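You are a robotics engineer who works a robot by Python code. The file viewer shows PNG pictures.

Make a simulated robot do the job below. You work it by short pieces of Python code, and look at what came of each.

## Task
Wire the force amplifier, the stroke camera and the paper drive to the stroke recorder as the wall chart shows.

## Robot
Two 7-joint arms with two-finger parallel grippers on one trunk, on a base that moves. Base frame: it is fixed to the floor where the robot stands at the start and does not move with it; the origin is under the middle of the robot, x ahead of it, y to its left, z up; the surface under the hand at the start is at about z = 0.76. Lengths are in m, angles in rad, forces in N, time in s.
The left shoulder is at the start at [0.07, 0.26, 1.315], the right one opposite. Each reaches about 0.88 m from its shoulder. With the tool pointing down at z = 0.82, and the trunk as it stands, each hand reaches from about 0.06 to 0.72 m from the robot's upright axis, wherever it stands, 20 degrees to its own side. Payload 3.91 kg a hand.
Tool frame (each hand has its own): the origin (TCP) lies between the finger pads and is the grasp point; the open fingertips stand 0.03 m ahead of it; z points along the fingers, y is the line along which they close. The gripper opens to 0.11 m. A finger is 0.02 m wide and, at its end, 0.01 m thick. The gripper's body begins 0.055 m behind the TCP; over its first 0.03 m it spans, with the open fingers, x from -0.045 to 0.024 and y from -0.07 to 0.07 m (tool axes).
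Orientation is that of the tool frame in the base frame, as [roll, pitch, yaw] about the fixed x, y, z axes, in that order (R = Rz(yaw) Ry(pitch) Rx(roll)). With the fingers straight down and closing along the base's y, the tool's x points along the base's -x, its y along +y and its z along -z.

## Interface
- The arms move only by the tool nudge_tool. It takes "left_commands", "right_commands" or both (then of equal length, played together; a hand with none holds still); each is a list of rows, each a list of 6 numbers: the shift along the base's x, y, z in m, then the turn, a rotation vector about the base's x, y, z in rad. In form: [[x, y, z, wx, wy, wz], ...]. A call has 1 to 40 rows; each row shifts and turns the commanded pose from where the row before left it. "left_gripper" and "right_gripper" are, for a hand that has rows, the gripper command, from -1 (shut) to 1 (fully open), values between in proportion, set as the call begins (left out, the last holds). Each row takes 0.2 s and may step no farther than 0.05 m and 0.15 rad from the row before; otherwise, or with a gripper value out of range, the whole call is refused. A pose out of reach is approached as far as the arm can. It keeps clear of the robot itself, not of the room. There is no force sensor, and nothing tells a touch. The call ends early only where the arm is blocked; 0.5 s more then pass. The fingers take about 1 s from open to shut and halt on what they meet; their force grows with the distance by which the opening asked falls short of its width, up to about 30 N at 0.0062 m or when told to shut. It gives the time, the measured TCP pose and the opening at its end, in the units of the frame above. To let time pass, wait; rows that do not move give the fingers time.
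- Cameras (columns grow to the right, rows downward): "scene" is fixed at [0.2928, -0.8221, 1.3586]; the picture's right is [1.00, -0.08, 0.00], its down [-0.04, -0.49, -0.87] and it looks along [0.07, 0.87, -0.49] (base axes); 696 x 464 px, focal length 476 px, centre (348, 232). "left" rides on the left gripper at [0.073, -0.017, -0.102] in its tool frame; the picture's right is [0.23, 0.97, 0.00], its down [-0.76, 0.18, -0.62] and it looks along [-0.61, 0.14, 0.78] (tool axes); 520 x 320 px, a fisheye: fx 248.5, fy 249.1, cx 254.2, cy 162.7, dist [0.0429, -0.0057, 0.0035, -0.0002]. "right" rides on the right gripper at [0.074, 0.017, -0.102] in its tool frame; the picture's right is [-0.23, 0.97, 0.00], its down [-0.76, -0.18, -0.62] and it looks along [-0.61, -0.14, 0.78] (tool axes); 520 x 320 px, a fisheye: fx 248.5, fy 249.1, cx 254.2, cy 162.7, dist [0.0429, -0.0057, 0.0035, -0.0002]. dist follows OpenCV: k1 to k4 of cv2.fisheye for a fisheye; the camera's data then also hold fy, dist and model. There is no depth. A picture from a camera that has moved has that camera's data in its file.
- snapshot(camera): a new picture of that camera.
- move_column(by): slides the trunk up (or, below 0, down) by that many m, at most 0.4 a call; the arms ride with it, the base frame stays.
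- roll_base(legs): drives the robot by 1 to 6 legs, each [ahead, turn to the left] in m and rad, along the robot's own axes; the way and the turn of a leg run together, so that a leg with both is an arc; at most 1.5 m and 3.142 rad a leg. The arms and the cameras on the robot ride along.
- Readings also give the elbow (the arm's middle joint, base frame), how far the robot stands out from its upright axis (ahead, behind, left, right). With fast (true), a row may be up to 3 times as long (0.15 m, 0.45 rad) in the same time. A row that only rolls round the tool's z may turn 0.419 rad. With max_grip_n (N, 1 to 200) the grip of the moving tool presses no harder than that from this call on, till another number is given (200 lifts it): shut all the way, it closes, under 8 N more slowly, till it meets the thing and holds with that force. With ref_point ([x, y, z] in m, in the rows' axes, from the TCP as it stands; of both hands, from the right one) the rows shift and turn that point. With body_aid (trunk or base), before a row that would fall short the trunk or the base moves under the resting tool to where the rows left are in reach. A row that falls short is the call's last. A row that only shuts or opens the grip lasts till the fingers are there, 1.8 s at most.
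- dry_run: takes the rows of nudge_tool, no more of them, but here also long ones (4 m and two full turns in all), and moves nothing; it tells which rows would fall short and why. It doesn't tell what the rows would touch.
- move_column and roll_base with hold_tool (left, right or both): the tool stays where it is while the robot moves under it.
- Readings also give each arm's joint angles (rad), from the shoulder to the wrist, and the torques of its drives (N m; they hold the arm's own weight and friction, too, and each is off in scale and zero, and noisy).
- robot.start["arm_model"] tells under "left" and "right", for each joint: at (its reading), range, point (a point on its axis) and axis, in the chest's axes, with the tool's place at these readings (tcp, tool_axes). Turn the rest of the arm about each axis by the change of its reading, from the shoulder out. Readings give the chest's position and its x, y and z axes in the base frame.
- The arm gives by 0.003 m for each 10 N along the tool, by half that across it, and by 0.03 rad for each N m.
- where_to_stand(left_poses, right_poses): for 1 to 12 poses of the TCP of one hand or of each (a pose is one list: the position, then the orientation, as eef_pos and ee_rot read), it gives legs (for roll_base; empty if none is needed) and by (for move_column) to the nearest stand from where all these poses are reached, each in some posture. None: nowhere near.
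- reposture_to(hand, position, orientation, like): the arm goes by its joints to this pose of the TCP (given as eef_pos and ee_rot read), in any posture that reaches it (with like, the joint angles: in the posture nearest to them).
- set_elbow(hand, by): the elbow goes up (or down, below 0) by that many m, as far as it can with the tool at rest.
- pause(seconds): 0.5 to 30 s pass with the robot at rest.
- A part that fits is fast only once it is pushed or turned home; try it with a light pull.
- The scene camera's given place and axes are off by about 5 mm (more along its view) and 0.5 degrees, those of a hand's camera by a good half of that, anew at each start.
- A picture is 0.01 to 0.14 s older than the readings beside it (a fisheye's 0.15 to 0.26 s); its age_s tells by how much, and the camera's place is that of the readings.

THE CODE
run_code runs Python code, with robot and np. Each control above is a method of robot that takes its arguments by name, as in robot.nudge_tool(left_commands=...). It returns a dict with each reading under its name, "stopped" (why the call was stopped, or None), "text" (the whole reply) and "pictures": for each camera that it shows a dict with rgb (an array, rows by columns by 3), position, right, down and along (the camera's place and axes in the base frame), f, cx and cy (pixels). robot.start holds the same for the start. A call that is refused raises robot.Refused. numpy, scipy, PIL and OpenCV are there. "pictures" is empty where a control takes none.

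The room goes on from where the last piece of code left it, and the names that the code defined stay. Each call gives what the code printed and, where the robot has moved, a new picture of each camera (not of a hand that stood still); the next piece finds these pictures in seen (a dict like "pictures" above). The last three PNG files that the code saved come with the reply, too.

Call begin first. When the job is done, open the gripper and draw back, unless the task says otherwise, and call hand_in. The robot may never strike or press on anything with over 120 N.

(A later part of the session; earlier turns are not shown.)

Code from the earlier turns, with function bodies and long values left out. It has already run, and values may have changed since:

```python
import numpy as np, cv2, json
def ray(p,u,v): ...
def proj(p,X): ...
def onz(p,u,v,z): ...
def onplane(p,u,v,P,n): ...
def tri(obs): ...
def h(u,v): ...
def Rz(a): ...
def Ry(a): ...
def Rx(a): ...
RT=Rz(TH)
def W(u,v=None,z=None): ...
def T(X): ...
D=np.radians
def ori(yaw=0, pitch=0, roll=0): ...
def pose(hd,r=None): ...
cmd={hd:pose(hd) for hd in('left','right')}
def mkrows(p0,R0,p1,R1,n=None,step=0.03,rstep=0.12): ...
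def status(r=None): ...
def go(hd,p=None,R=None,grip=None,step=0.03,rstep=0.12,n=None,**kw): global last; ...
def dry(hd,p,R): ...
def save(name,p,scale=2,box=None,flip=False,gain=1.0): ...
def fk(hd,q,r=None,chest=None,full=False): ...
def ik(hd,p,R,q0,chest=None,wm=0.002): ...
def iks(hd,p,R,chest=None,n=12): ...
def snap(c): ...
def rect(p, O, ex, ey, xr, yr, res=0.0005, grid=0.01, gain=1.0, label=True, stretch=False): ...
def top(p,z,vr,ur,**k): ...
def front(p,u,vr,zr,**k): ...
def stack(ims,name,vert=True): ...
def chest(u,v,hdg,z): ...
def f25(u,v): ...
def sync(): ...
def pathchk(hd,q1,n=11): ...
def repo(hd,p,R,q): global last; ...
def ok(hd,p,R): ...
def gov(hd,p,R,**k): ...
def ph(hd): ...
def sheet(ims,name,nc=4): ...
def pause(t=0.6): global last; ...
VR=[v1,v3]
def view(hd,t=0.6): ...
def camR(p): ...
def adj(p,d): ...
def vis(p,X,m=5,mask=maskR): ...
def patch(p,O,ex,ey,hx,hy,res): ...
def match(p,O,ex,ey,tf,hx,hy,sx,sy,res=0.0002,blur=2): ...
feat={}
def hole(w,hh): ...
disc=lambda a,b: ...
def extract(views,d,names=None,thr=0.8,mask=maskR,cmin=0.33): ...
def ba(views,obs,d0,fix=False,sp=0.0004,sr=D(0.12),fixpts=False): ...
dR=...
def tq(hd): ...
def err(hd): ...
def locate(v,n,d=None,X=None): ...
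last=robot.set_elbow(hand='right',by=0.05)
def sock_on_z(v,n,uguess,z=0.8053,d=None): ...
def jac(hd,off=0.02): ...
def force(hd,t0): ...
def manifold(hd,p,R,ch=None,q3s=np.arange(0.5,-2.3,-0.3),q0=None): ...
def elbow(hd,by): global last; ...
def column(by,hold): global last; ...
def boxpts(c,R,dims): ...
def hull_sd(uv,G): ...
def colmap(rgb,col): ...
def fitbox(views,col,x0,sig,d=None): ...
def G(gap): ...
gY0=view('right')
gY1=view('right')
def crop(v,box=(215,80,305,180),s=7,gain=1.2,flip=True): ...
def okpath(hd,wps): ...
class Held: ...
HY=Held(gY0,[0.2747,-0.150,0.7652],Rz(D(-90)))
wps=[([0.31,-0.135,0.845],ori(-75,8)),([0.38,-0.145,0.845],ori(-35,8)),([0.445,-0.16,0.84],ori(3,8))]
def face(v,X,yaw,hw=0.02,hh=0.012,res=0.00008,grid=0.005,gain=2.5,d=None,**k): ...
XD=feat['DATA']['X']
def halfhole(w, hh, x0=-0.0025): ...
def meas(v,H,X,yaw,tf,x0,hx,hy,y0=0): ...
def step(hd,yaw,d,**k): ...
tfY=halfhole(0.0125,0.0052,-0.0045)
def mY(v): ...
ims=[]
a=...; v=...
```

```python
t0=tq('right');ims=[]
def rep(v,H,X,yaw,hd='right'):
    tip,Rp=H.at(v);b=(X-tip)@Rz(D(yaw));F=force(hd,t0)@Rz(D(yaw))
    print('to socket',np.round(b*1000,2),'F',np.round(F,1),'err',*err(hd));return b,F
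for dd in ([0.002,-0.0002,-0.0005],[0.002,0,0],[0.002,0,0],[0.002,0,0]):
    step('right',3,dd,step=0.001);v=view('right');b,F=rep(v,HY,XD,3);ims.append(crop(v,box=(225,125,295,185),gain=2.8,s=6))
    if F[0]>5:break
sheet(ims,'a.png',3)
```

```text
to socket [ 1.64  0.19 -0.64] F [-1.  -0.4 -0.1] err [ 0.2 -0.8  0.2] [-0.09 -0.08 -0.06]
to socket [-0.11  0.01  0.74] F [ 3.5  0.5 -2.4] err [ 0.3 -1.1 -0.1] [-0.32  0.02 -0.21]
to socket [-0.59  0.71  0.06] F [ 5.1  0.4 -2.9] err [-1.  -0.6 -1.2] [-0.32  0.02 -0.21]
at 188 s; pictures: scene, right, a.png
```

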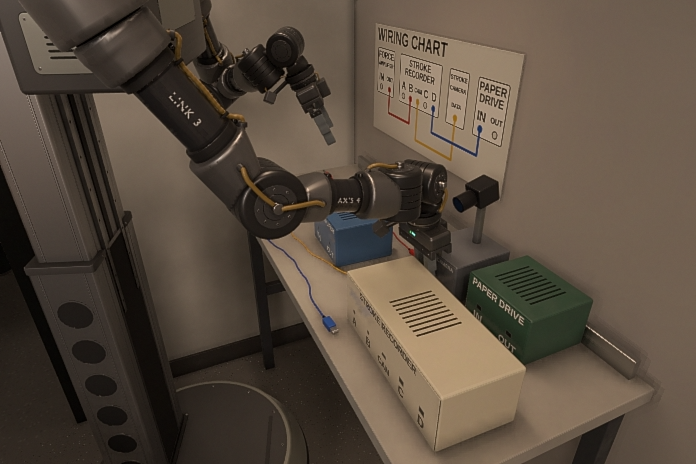

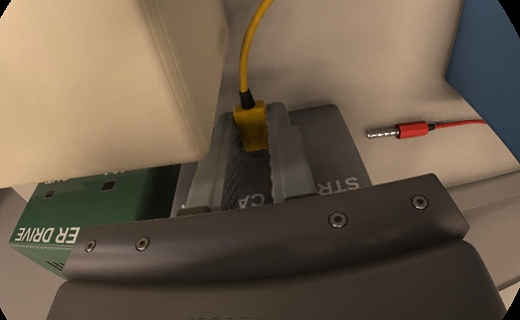

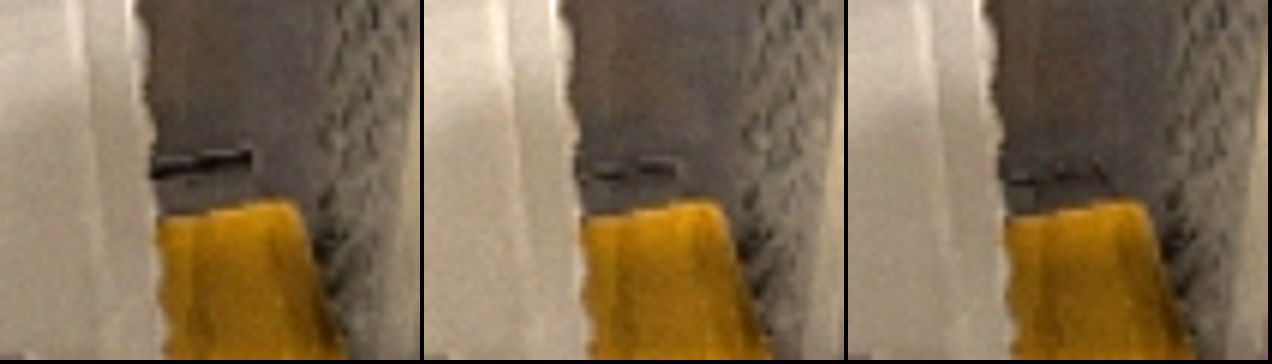

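```python
ims=[]
for dd in ([0.0015,0,0],[0.0015,0,0]):
    step('right',3,dd,step=0.001);v=view('right');b,F=rep(v,HY,XD,3);ims.append(crop(v,box=(225,125,295,185),gain=2.8,s=6))
    if F[0]>9:break
sheet(ims,'a.png',3)
```

```text
to socket [-1.11  0.09 -1.07] F [ 6.9  0.8 -3.9] err [-1.2 -1.2  0.9] [-0.16  0.26 -0.13]
to socket [-3.39  0.6  -0.39] F [ 8.7  0.1 -4.5] err [-2.3 -1.3  1. ] [-0.15  0.14 -0.01]
at 190 s; pictures: scene, a.png
```

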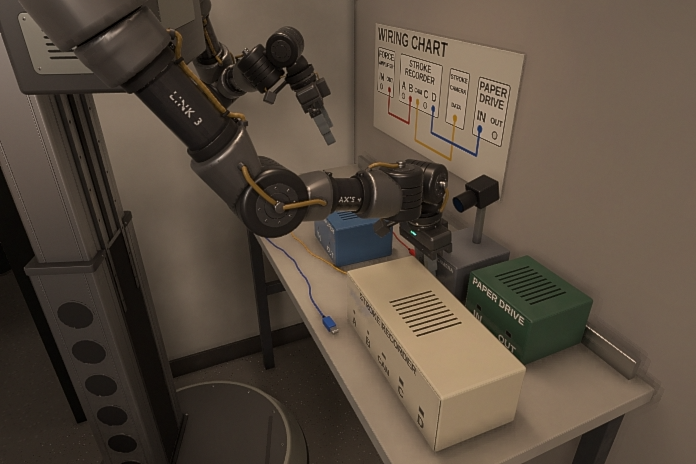

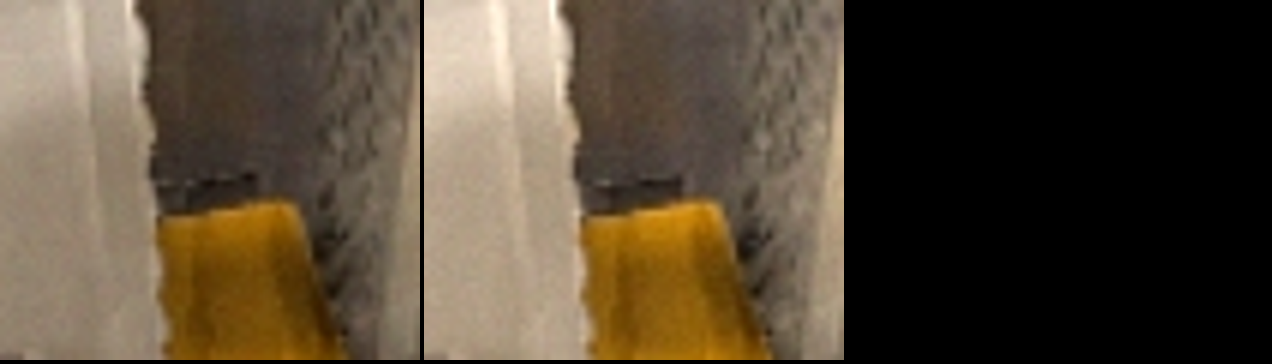

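```python
def boxshift(v,vref,X,yaw,c,hx,hy,d=None):
    # how far the face moved along its normal and sideways, from a patch at offset c=(left,up) from X, assuming no change of height
    d=dR if d is None else d;F=Rz(D(yaw));O=X+F[:,1]*c[0]+[0,0,c[1]]
    I0=patch(adj(vref,d),O,F[:,1],[0,0,1],hx,hy,0.0003)[0];I0=(I0-I0.mean())/I0.std();best=(-1,)
    for du in np.arange(-0.004,0.02,0.0003):
        I=patch(adj(v,d),O+F[:,0]*du,F[:,1],[0,0,1],hx+0.0036,hy,0.0003)[0]
        cc=cv2.matchTemplate(I.astype(np.float32),I0.astype(np.float32),cv2.TM_CCOEFF_NORMED)[0]
        if cc.max()>best[0]:best=(round(float(cc.max()),2),round(du*1000,1),round((cc.argmax()-12)*0.3,1))
    return best
vref=VR[-7];print(HY.at(vref)[0])
sheet([face(w,XD,3,0.065,0.05,0.00025,0.01,2.5) for w in (vref,v)],'b.png',2)
for w in VR[-6:]:print(boxshift(w,vref,XD,3,(0.045,0.030),0.016,0.006))
```

```text
[ 0.4814 -0.2182  0.8039]
(0.78, np.float64(0.2), np.float64(0.3))
(0.79, np.float64(1.1), np.float64(0.0))
(0.79, np.float64(-0.4), np.float64(0.0))
(0.78, np.float64(0.2), np.float64(-0.6))
(0.79, np.float64(0.8), np.float64(0.3))
(0.8, np.float64(2.0), np.float64(-0.6))
at 190 s; pictures: b.png
```

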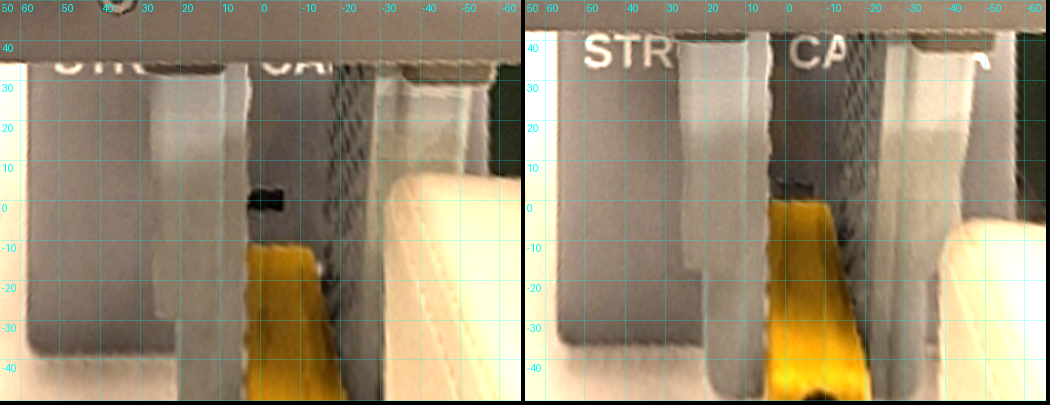

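```python
ims=[]
for i in range(4):
    step('right',3,[0.002,0,0],step=0.001);v=view('right');b,F=rep(v,HY,XD,3);ims.append(crop(v,box=(225,125,295,185),gain=2.8,s=6))
    s_=boxshift(v,vref,XD,3,(0.048,-0.038),0.014,0.006);print('   box',s_,'depth',round(-b[0]*1000-s_[1],1))
    if F[0]>20:break
sheet(ims,'a.png',3)
```

```text
to socket [-3.26  0.47 -0.53] F [12.7  1.  -4.8] err [-3.7 -0.9  0.6] [-0.28  0.37 -0.03]
   box (0.99, np.float64(0.5), np.float64(-0.6)) depth 2.8
to socket [-7.21  0.11  0.27] F [10.8  1.  -3.3] err [-1.4 -0.1 -0.3] [-0.28  0.37 -0.03]
   box (0.99, np.float64(0.8), np.float64(-0.6)) depth 6.4
to socket [-8.12 -0.6   1.18] F [12.   0.7 -4.5] err [-2.8  0.1  0.1] [-0.28  0.37  0.03]
   box (0.99, np.float64(-0.4), np.float64(-0.3)) depth 8.5
to socket [-7.84 -0.96  0.19] F [16.6 -0.2 -5.9] err [-4.7 -0.   0.2] [-0.29  0.48  0.03]
   box (0.99, np.float64(-0.1), np.float64(0.3)) depth 7.9
at 195 s; pictures: scene, right, a.png
```

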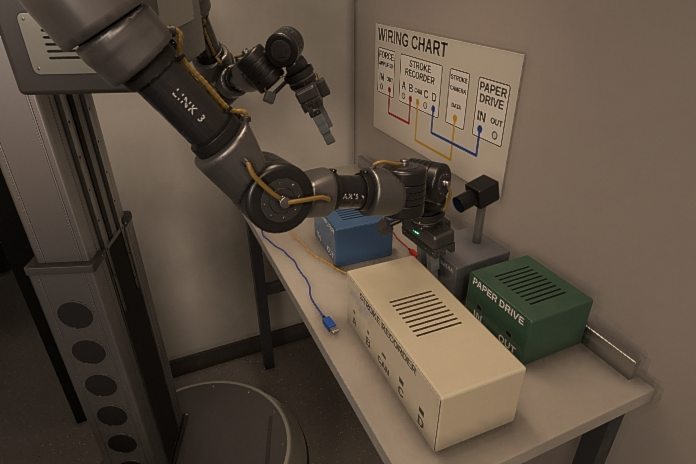

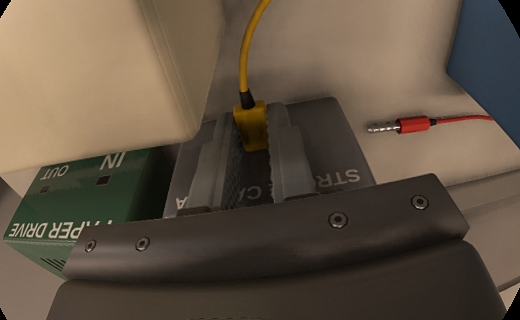

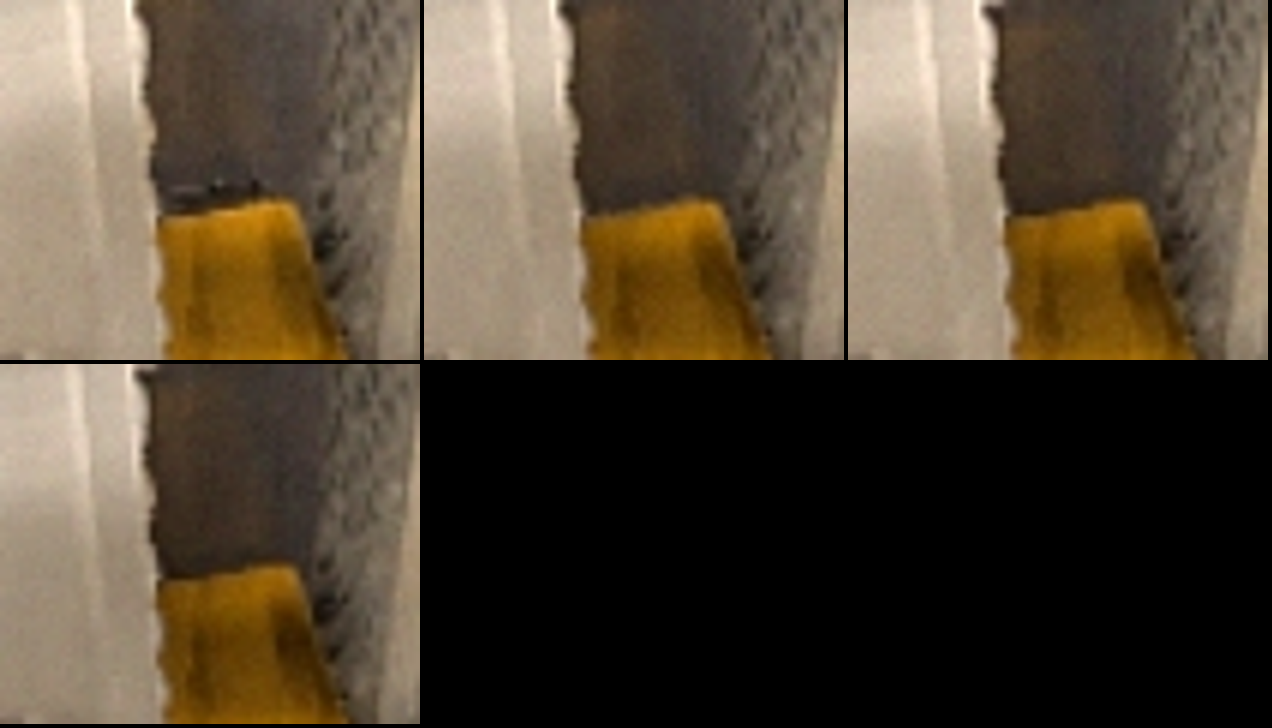

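```python
def dep(v,H=None):
    b,F=rep(v,HY,XD,3);s_=boxshift(v,vref,XD,3,(0.048,-0.038),0.014,0.006);print('   box',s_,'depth',round(-b[0]*1000-s_[1],1));return b,F
for dd in(0.002,0.0015):
    step('right',3,[dd,0,0],step=0.001);v=view('right');b,F=dep(v)
    if F[0]>23:break
e=err('right')[0]
step('right',3,[e[0]/1000+0.0005,0,0],step=0.002);v=view('right');dep(v)
for i in range(3):
    step('right',3,[-0.001,0,0],step=0.001);v=view('right');b,F=dep(v)
    if F[0]<-2.5:break
```

```text
to socket [-8.17 -0.42 -0.08] F [22.4 -0.2 -7.7] err [-6.6 -0.1  0.3] [-0.3   0.82 -0.03]
   box (0.99, np.float64(0.5), np.float64(-0.3)) depth 7.7
to socket [-7.9  -1.68  0.12] F [26.   0.3 -8.4] err [-7.9 -0.2  0.3] [-0.25  0.83 -0.13]
   box (0.99, np.float64(0.2), np.float64(1.2)) depth 7.7
to socket [-6.81  0.42  0.04] F [ 6.3  1.3 -2.8] err [-0.9  0.1 -0. ] [-0.22  0.25 -0.19]
   box (0.99, np.float64(-1.0), np.float64(-0.9)) depth 7.8
to socket [-6.88  0.45  0.07] F [ 5.7  1.3 -3.3] err [ 0.1  0.2 -0. ] [-0.21  0.03 -0.08]
   box (0.99, np.float64(-0.7), np.float64(-0.9)) depth 7.6
to socket [-7.55 -1.03  1.92] F [-1.4  2.3 -2.1] err [ 0.9  0.3 -0.2] [-0.19 -0.32 -0.13]
   box (0.99, np.float64(-1.6), np.float64(0.0)) depth 9.1
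to socket [-8.22 -0.28  0.48] F [-6.1  0.9 -1.2] err [ 1.8  0.3 -0.3] [-0.12 -0.43 -0.01]
   box (0.99, np.float64(0.2), np.float64(-0.3)) depth 8.0
at 203 s; pictures: scene
```

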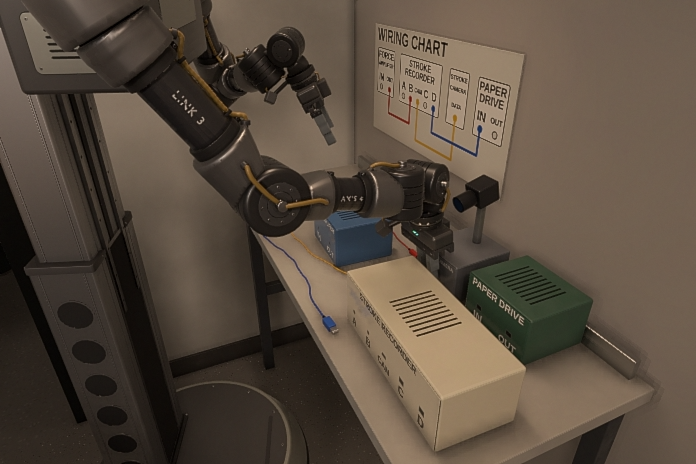

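```python
step('right',3,[0.006,0,0],step=0.002);v=view('right');dep(v)
step('right',3,[-0.0035,0,0],step=0.002)
go('right',grip=G(0.032),n=4)
v1=view('right')
step('right',3,[-0.002,0,0.04],step=0.01)
go('right',[0.47,-0.19,0.90],ori(-10,0),grip=G(0.06),step=0.015)
v2=view('right')
go('right',[0.445,-0.18,0.875],ori(-60,5),step=0.015)
v3=view('right')
stack([crop(v1,gain=2),top(adj(v2,dR),0.81,(-0.26,-0.17),(0.42,0.51),res=0.0002,gain=2),top(adj(v3,dR),0.81,(-0.26,-0.17),(0.42,0.51),res=0.0002,gain=2)],'a.png',False)
```

```text
to socket [-7.9   0.4   0.12] F [10.1  2.  -5.5] err [-3.8  0.1 -0. ] [-0.27  0.25 -0.14]
   box (0.99, np.float64(0.2), np.float64(-0.9)) depth 7.7
at 213 s; pictures: scene, right, a.png
```

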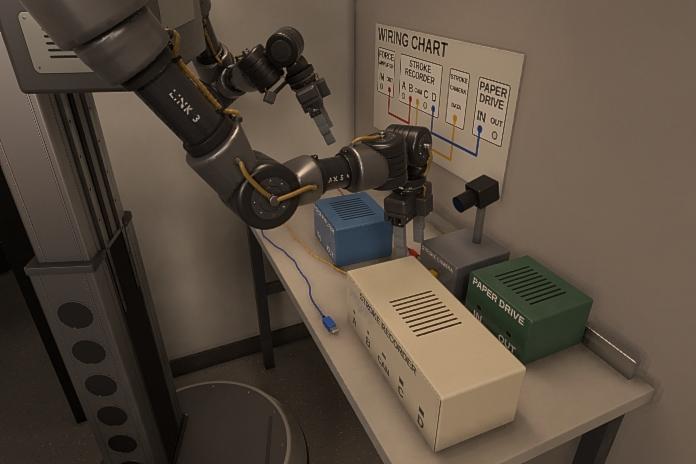

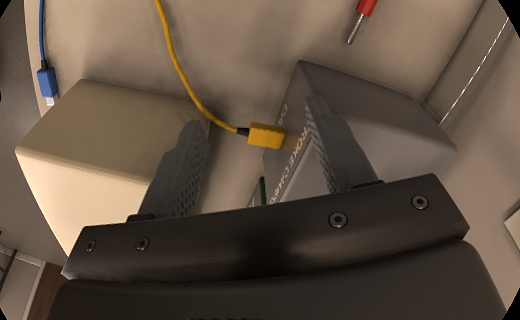

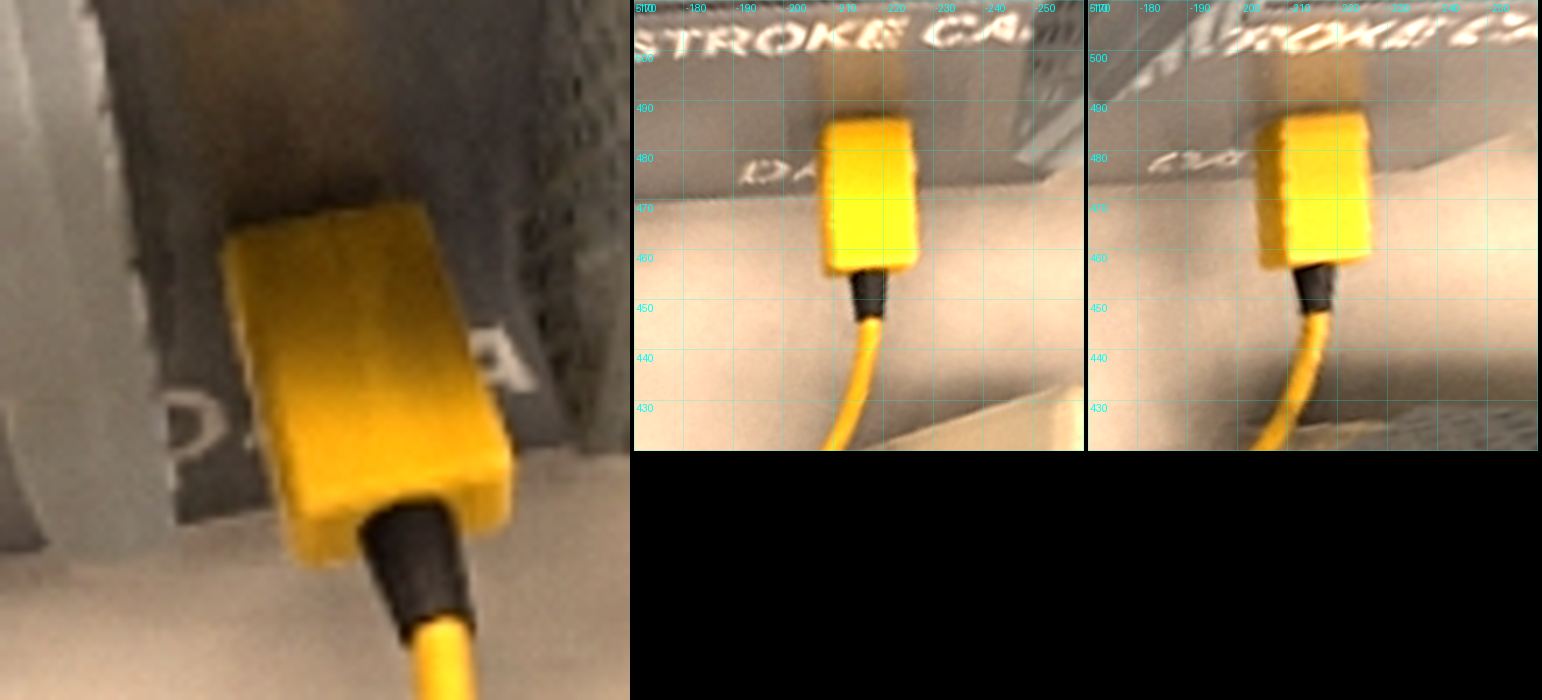

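```python
wps=[([0.36,-0.14,0.88],ori(-80,8)),([0.26,-0.10,0.87],ori(-90,8))]
assert okpath('right',wps)
for p,R in wps: go('right',p,R,step=0.025)
v=view('right');ph('right')
S1=snap('scene')
stack([top(adj(v,dR),0.763,(-0.3,0.1),(0.2,0.45),res=0.0004,grid=0.02),top(S1,0.763,(-0.3,0.55),(0.2,0.6),res=0.0008,grid=0.05,gain=1.5)],'a.png')
```

```text
right hand would fall short: row 1, 2, 3, 4, 5 (row 1: the arm would meet the robot's body; short by 0.01 m and 0.035 rad; another posture of the arm reaches the last pose; with body_aid the robot looks for a place from which the rows are in reach)
Traceback (most recent call last):
  File "code50", line 3, in <module>
    assert okpath('right',wps)
           ~~~~~~^^^^^^^^^^^^^
AssertionError
at 213 s; pictures: scene
```

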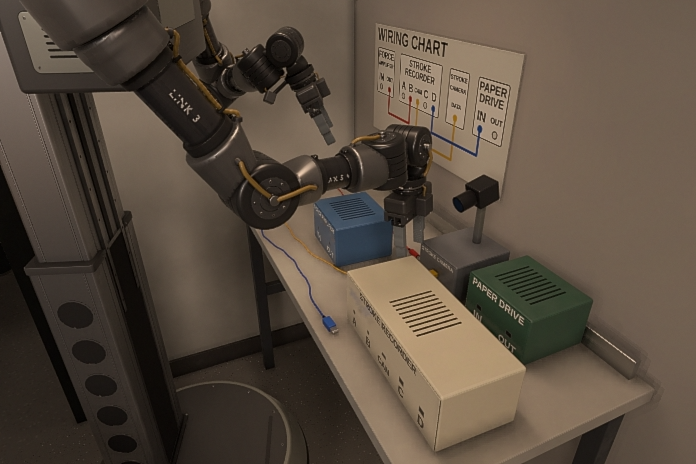

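```python
ph('right')
for wps in ([([0.445,-0.17,0.875],ori(-90,8)),([0.36,-0.14,0.875],ori(-90,8)),([0.26,-0.10,0.86],ori(-90,8))],
            [([0.36,-0.14,0.865],ori(-60,10)),([0.26,-0.10,0.86],ori(-90,8))],
            [([0.42,-0.15,0.865],ori(-60,15)),([0.34,-0.13,0.86],ori(-70,15)),([0.26,-0.10,0.86],ori(-90,8))]):
    print(okpath('right',wps))
```

```text
right [ 0.4463 -0.1755  0.8784] [0.429, -0.175, -0.483, 1.216, -0.367, -1.625, 1.573] elb [ 0.14 -0.24  1.07]
right hand would fall short: row 4, 5, 6, 7, 8 (row 4: the arm would meet the robot's body; short by 0.023 m and 0.0 rad; another posture of the arm reaches the last pose; with body_aid the robot looks for a place from which the rows are in reach)
False
True
True
at 213 s; pictures: scene
```

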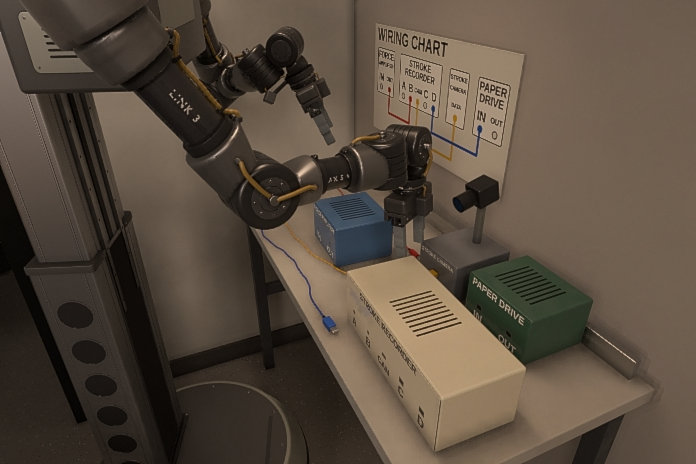

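```python
for p,R in [([0.36,-0.14,0.865],ori(-60,10)),([0.26,-0.10,0.86],ori(-90,8))]: go('right',p,R,step=0.025)
v=view('right');ph('right')
S1=snap('scene')
stack([top(adj(v,dR),0.763,(-0.3,0.1),(0.2,0.45),res=0.0004,grid=0.02),top(S1,0.763,(-0.3,0.55),(0.2,0.6),res=0.0008,grid=0.05,gain=1.5)],'a.png')
```

```text
right [ 0.259  -0.0997  0.8611] [0.108, -0.003, -0.922, 1.698, -0.14, -1.847, 2.278] elb [ 0.01 -0.25  1.02]
at 216 s; pictures: scene, right, a.png
```

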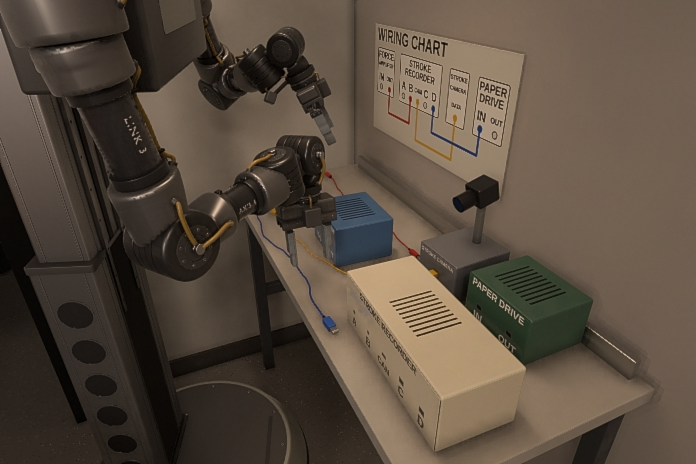

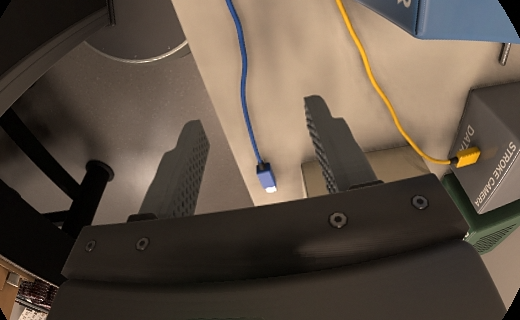

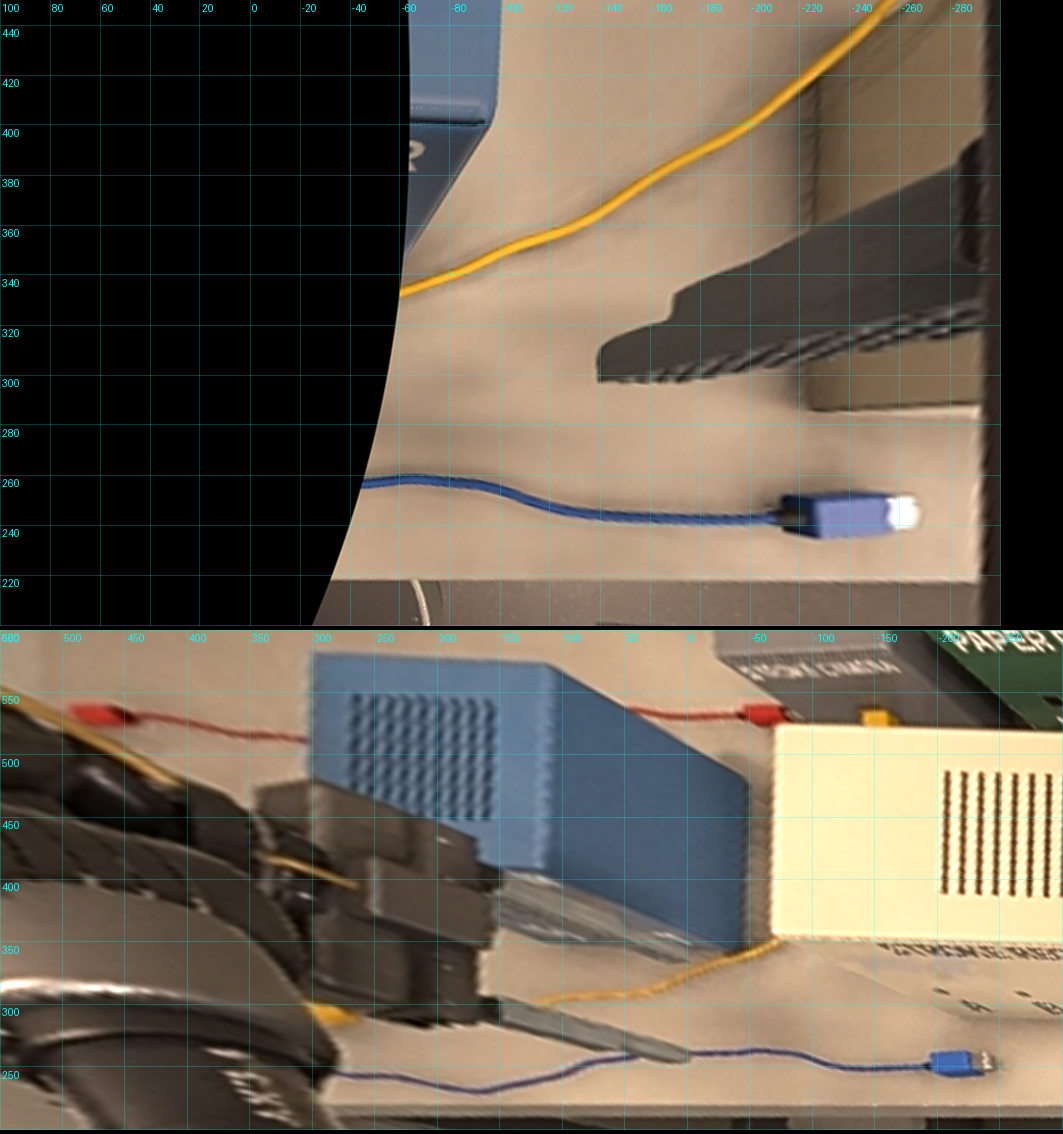

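```python
wps=[([0.2435,-0.15,0.82],ori(-90,8)),([0.2435,-0.15,0.7915],ori(-90,8)),([0.262,-0.08,0.796],ori(-90,8))]
assert okpath('right',wps)
go('right',*wps[0],grip=G(0.022),step=0.02)
go('right',*wps[1],step=0.008)
v=view('right');print(err('right'))
go('right',grip=G(0.0),n=4);pause(0.5);print(last['right_finger_gap'])
v1=view('right',0)
go('right',[0.2435,-0.15,0.796],step=0.003)
go('right',*wps[2],step=0.006)
v2=view('right');print(last['right_finger_gap'])
sheet([crop(w,box=(190,40,330,220),s=3) for w in(v,v1,v2)],'a.png',3)
```

```text
(array([-1.5, -2. ,  0.1]), array([-0.19, -0.2 , -0.25]))
0.003
0.003
at 225 s; pictures: scene, right, a.png
```

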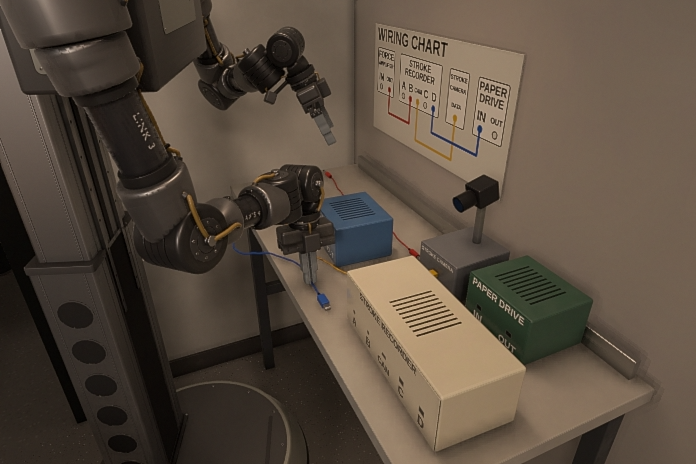

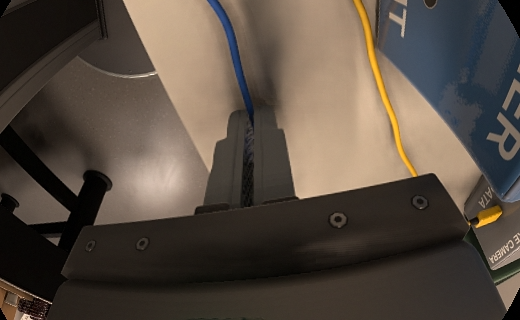

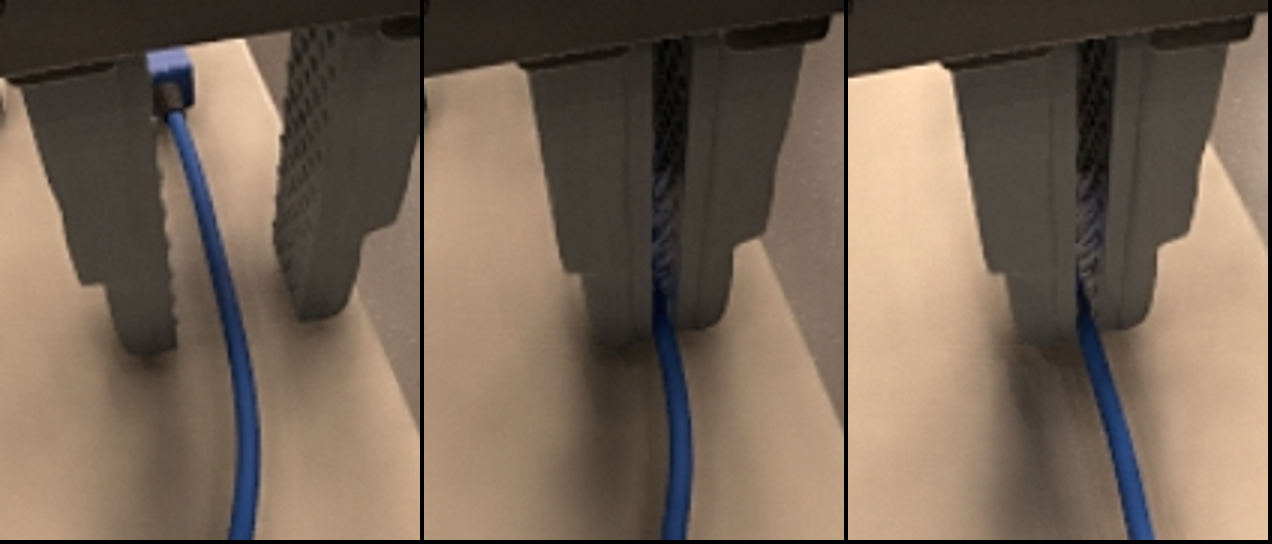

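```python
go('right',[0.262,-0.08,0.7925],step=0.003)
go('right',grip=G(0.034),n=4)
go('right',[0.258,-0.11,0.825],step=0.01)
v=view('right')
go('right',[0.256,-0.15,0.815],step=0.01)
v1=view('right')
S1=snap('scene')
stack([top(adj(w,dR),0.774,(-0.2,-0.11),(0.215,0.29),res=0.00016,grid=0.01) for w in(v,v1)],'a.png',False)
save('b.png',S1,4,box=(200,170,380,340),gain=1.6)
```

```text
at 232 s; pictures: scene, right, a.png, b.png
```

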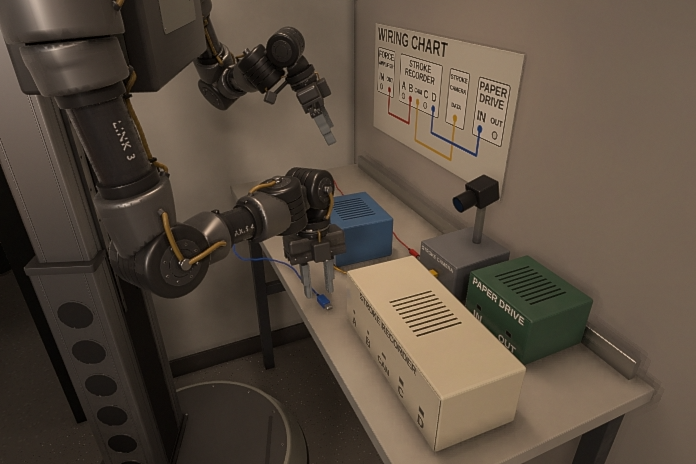

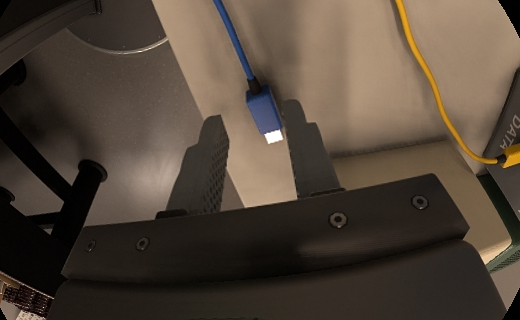

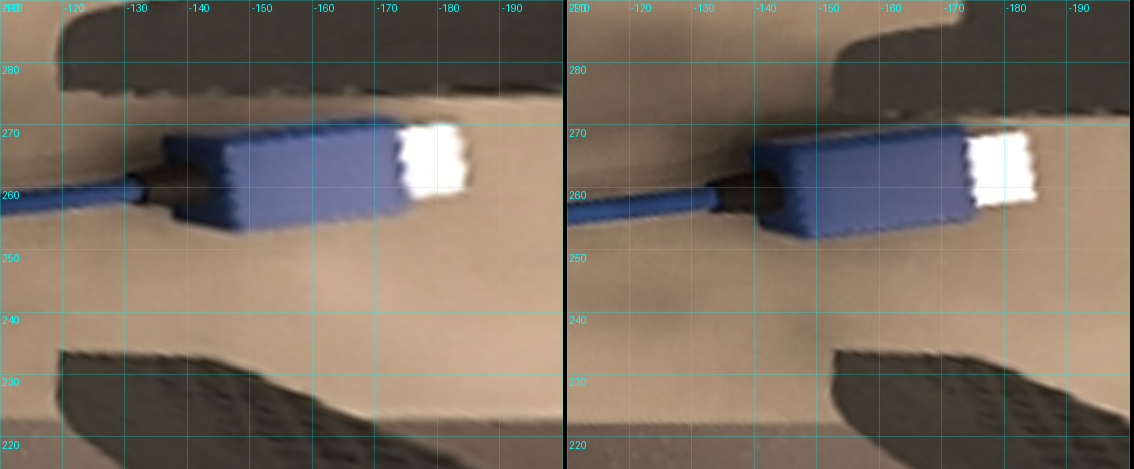

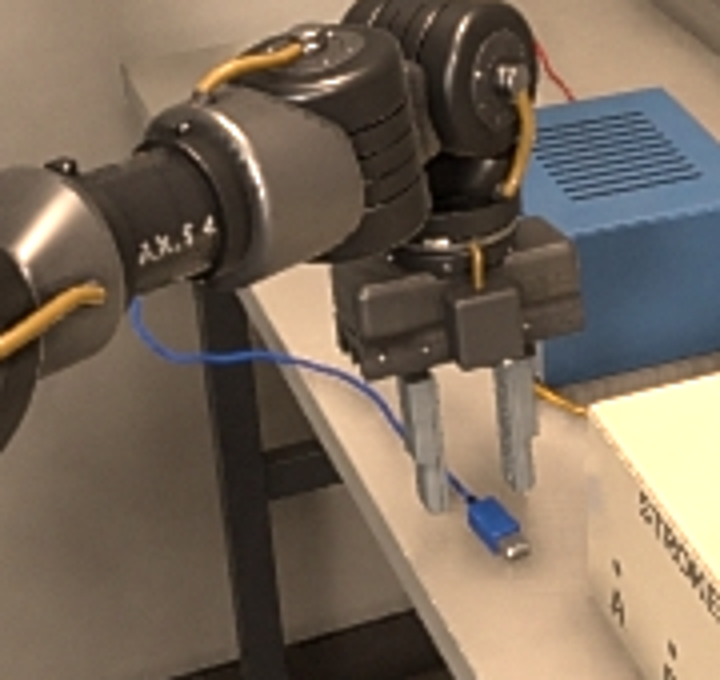

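```python
def grasp_pose(c,yaw,pitch,ztcp,back=0.002):
    # TCP such that the fingers' middle is 'back' behind the body's centre c at the plug's height
    fw=Rz(D(yaw))[:,0];L=(ztcp-c[2])*np.tan(D(pitch))
    return np.array([c[0],c[1],ztcp])-fw*(back+L),ori(yaw,pitch)
gp,gR=grasp_pose([0.2615,-0.1605,0.767],-83.5,5,0.793)
go('right',gp+[0,0,0.02],gR,step=0.008)
go('right',gp,gR,step=0.005)
v=view('right');print(err('right'))
stack([crop(v,s=6),top(adj(v,dR),0.774,(-0.2,-0.11),(0.225,0.30),res=0.00014,grid=0.01)],'a.png',False)
```

```text
(array([-0.5, -2.1, -1.6]), array([ 0.17,  0.17, -0.43]))
at 234 s; pictures: scene, right, a.png
```

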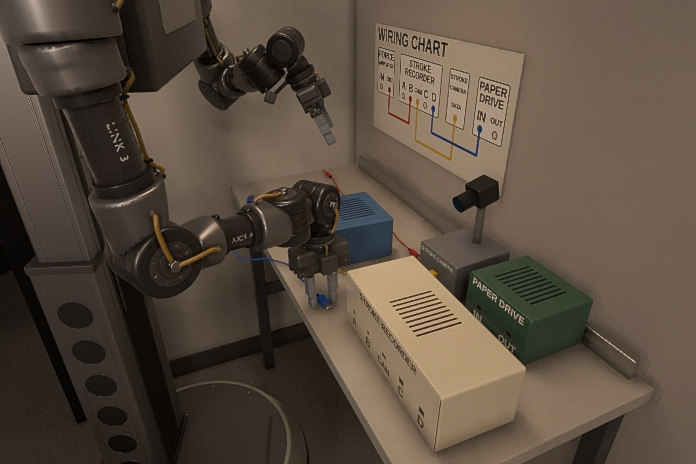

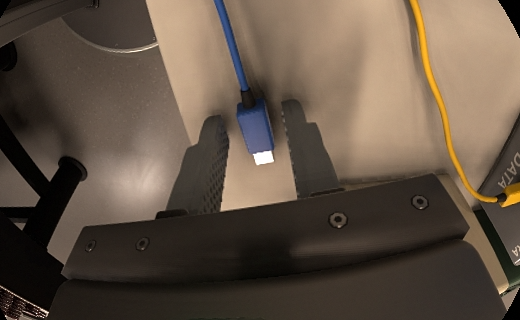

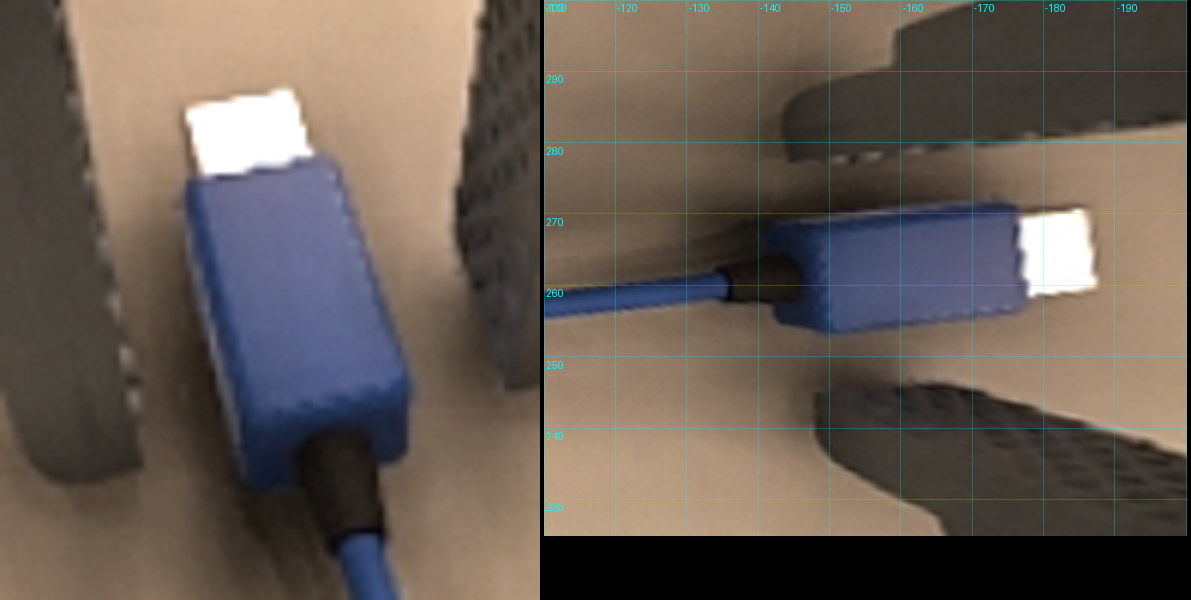

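```python
go('right',grip=G(0.018),n=3)
go('right',grip=-1,n=4)
gB0=view('right');print(T(pose('right')[0]),err('right'),last['right_finger_gap'])
def plugview(v,c,yaw,z,d=None,gain=1.2,res=0.0001):
    F=Rz(D(yaw));return rect(adj(v,dR if d is None else d),[c[0],c[1],z],F[:,0],F[:,1],(-0.03,0.05),(0.015,-0.015),res=res,grid=0.005,gain=gain)
yawB=np.degrees(np.arctan2(*(-T(gB0['tR'][:,0]))[1::-1]));print(yawB)
cB=[0.2615,-0.162]
go('right',T(cmd['right'][0])+[0.003,0.003,0.045],step=0.008)
gB1=view('right');print(last['right_finger_gap'])
sheet([crop(gB0),crop(gB1)],'a.png',2)
stack([plugview(v,cB,yawB,0.774),plugview(gB0,cB,yawB,0.774),plugview(gB0,cB,yawB,0.7715)],'b.png')
```

```text
[ 0.2607 -0.1582  0.7915] (array([-0.3, -2. , -1.5]), array([ 0.17,  0.17, -0.43])) 0.0151
-83.91875070649523
0.0151
at 240 s; pictures: scene, right, a.png, b.png
```

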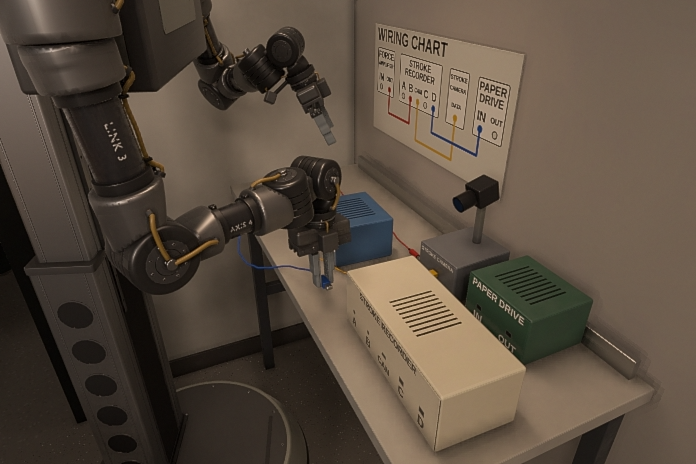

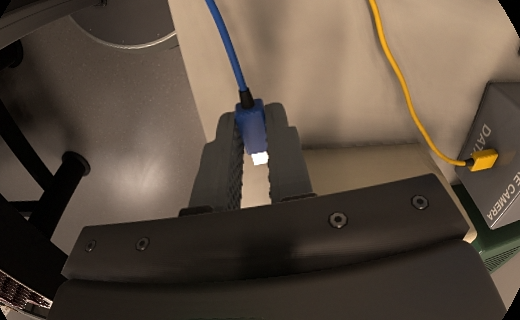

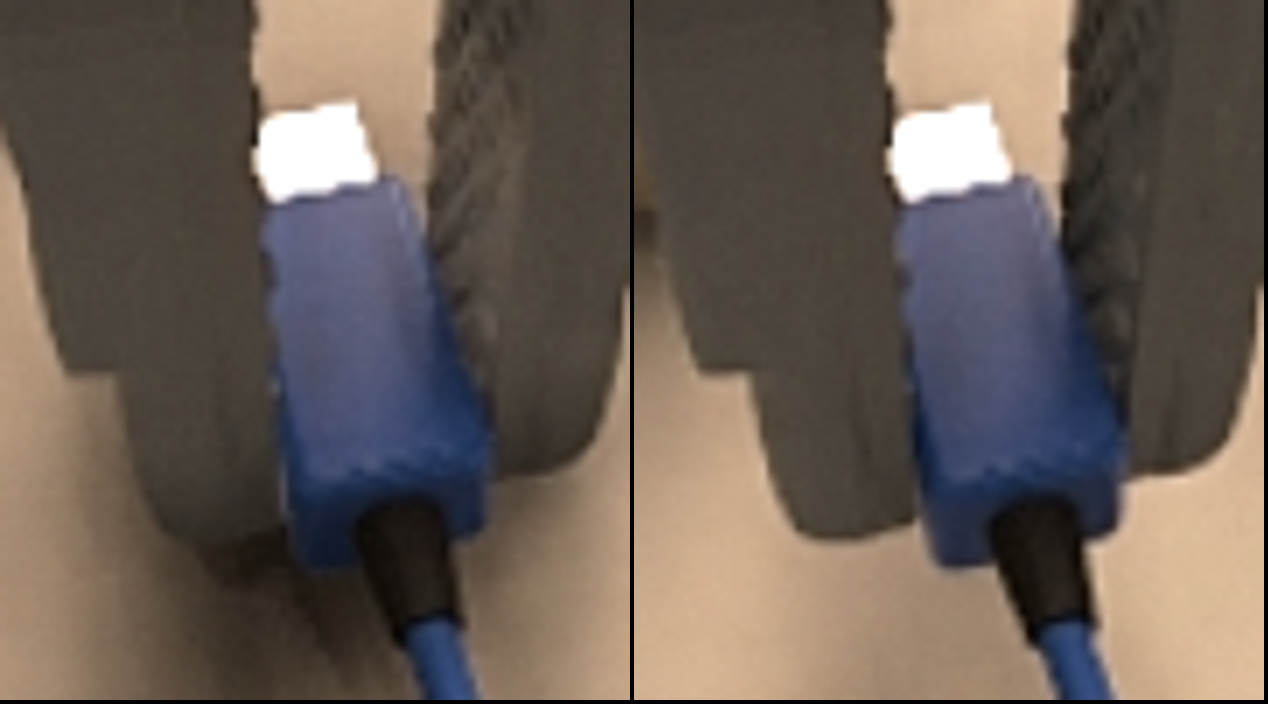

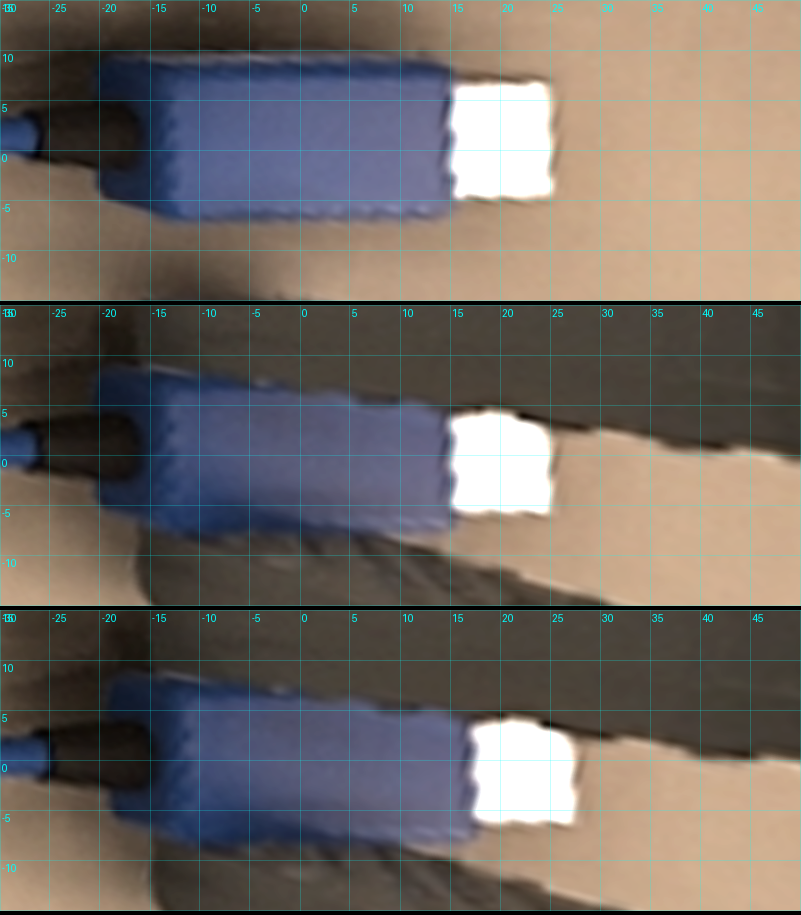

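```python
F_=Rz(D(yawB));HB=Held(gB0,np.r_[cB,0.767]+F_@[0.0278,-0.0002,0],F_)
print((HB.at(gB0)[0]-T(gB0['tp']))@F_)
wps=[([0.31,-0.15,0.865],ori(-65,8)),([0.39,-0.16,0.90],ori(-40,8)),([0.44,-0.20,0.92],ori(-25,5)),([0.455,-0.345,0.92],ori(0,5))]
print(okpath('right',wps+[([0.458,-0.345,0.83],ori(0,5)),([0.49,-0.345,0.83],ori(0,5))]))
```

```text
[ 0.0317  0.0002 -0.0245]
True
at 240 s; pictures: scene
```

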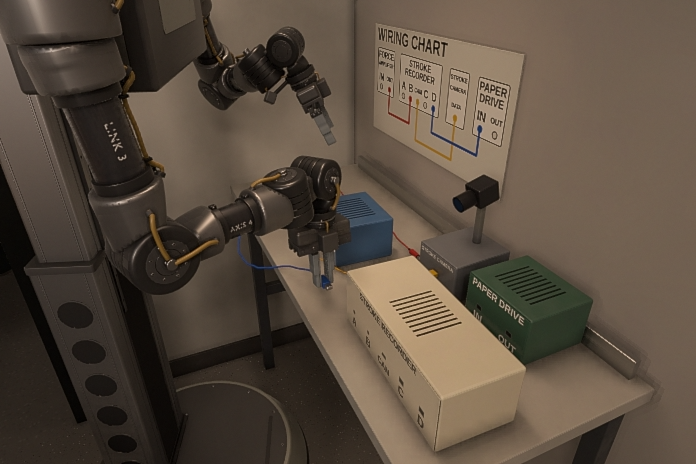

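```python
wps[2]=([0.43,-0.20,0.92],ori(-25,5))
for p,R in wps: go('right',p,R,step=0.015,rstep=0.08)
v=view('right');ph('right');print(HB.at(v))
sheet([crop(gB1),crop(v)],'a.png',2)
S1=snap('scene');save('b.png',S1,3,box=(200,170,600,400),gain=1.6)
```

```text
right [ 0.4541 -0.348   0.9188] [0.461, -0.096, -0.044, 1.325, -0.323, -1.714, 0.049] elb [ 0.14 -0.29  1.07]
(array([ 0.4844, -0.3479,  0.892 ]), array([[ 1.    ,  0.005 ,  0.0007],
       [-0.005 ,  1.    ,  0.0002],
       [-0.0007, -0.0002,  1.    ]]))
at 248 s; pictures: scene, right, a.png, b.png
```

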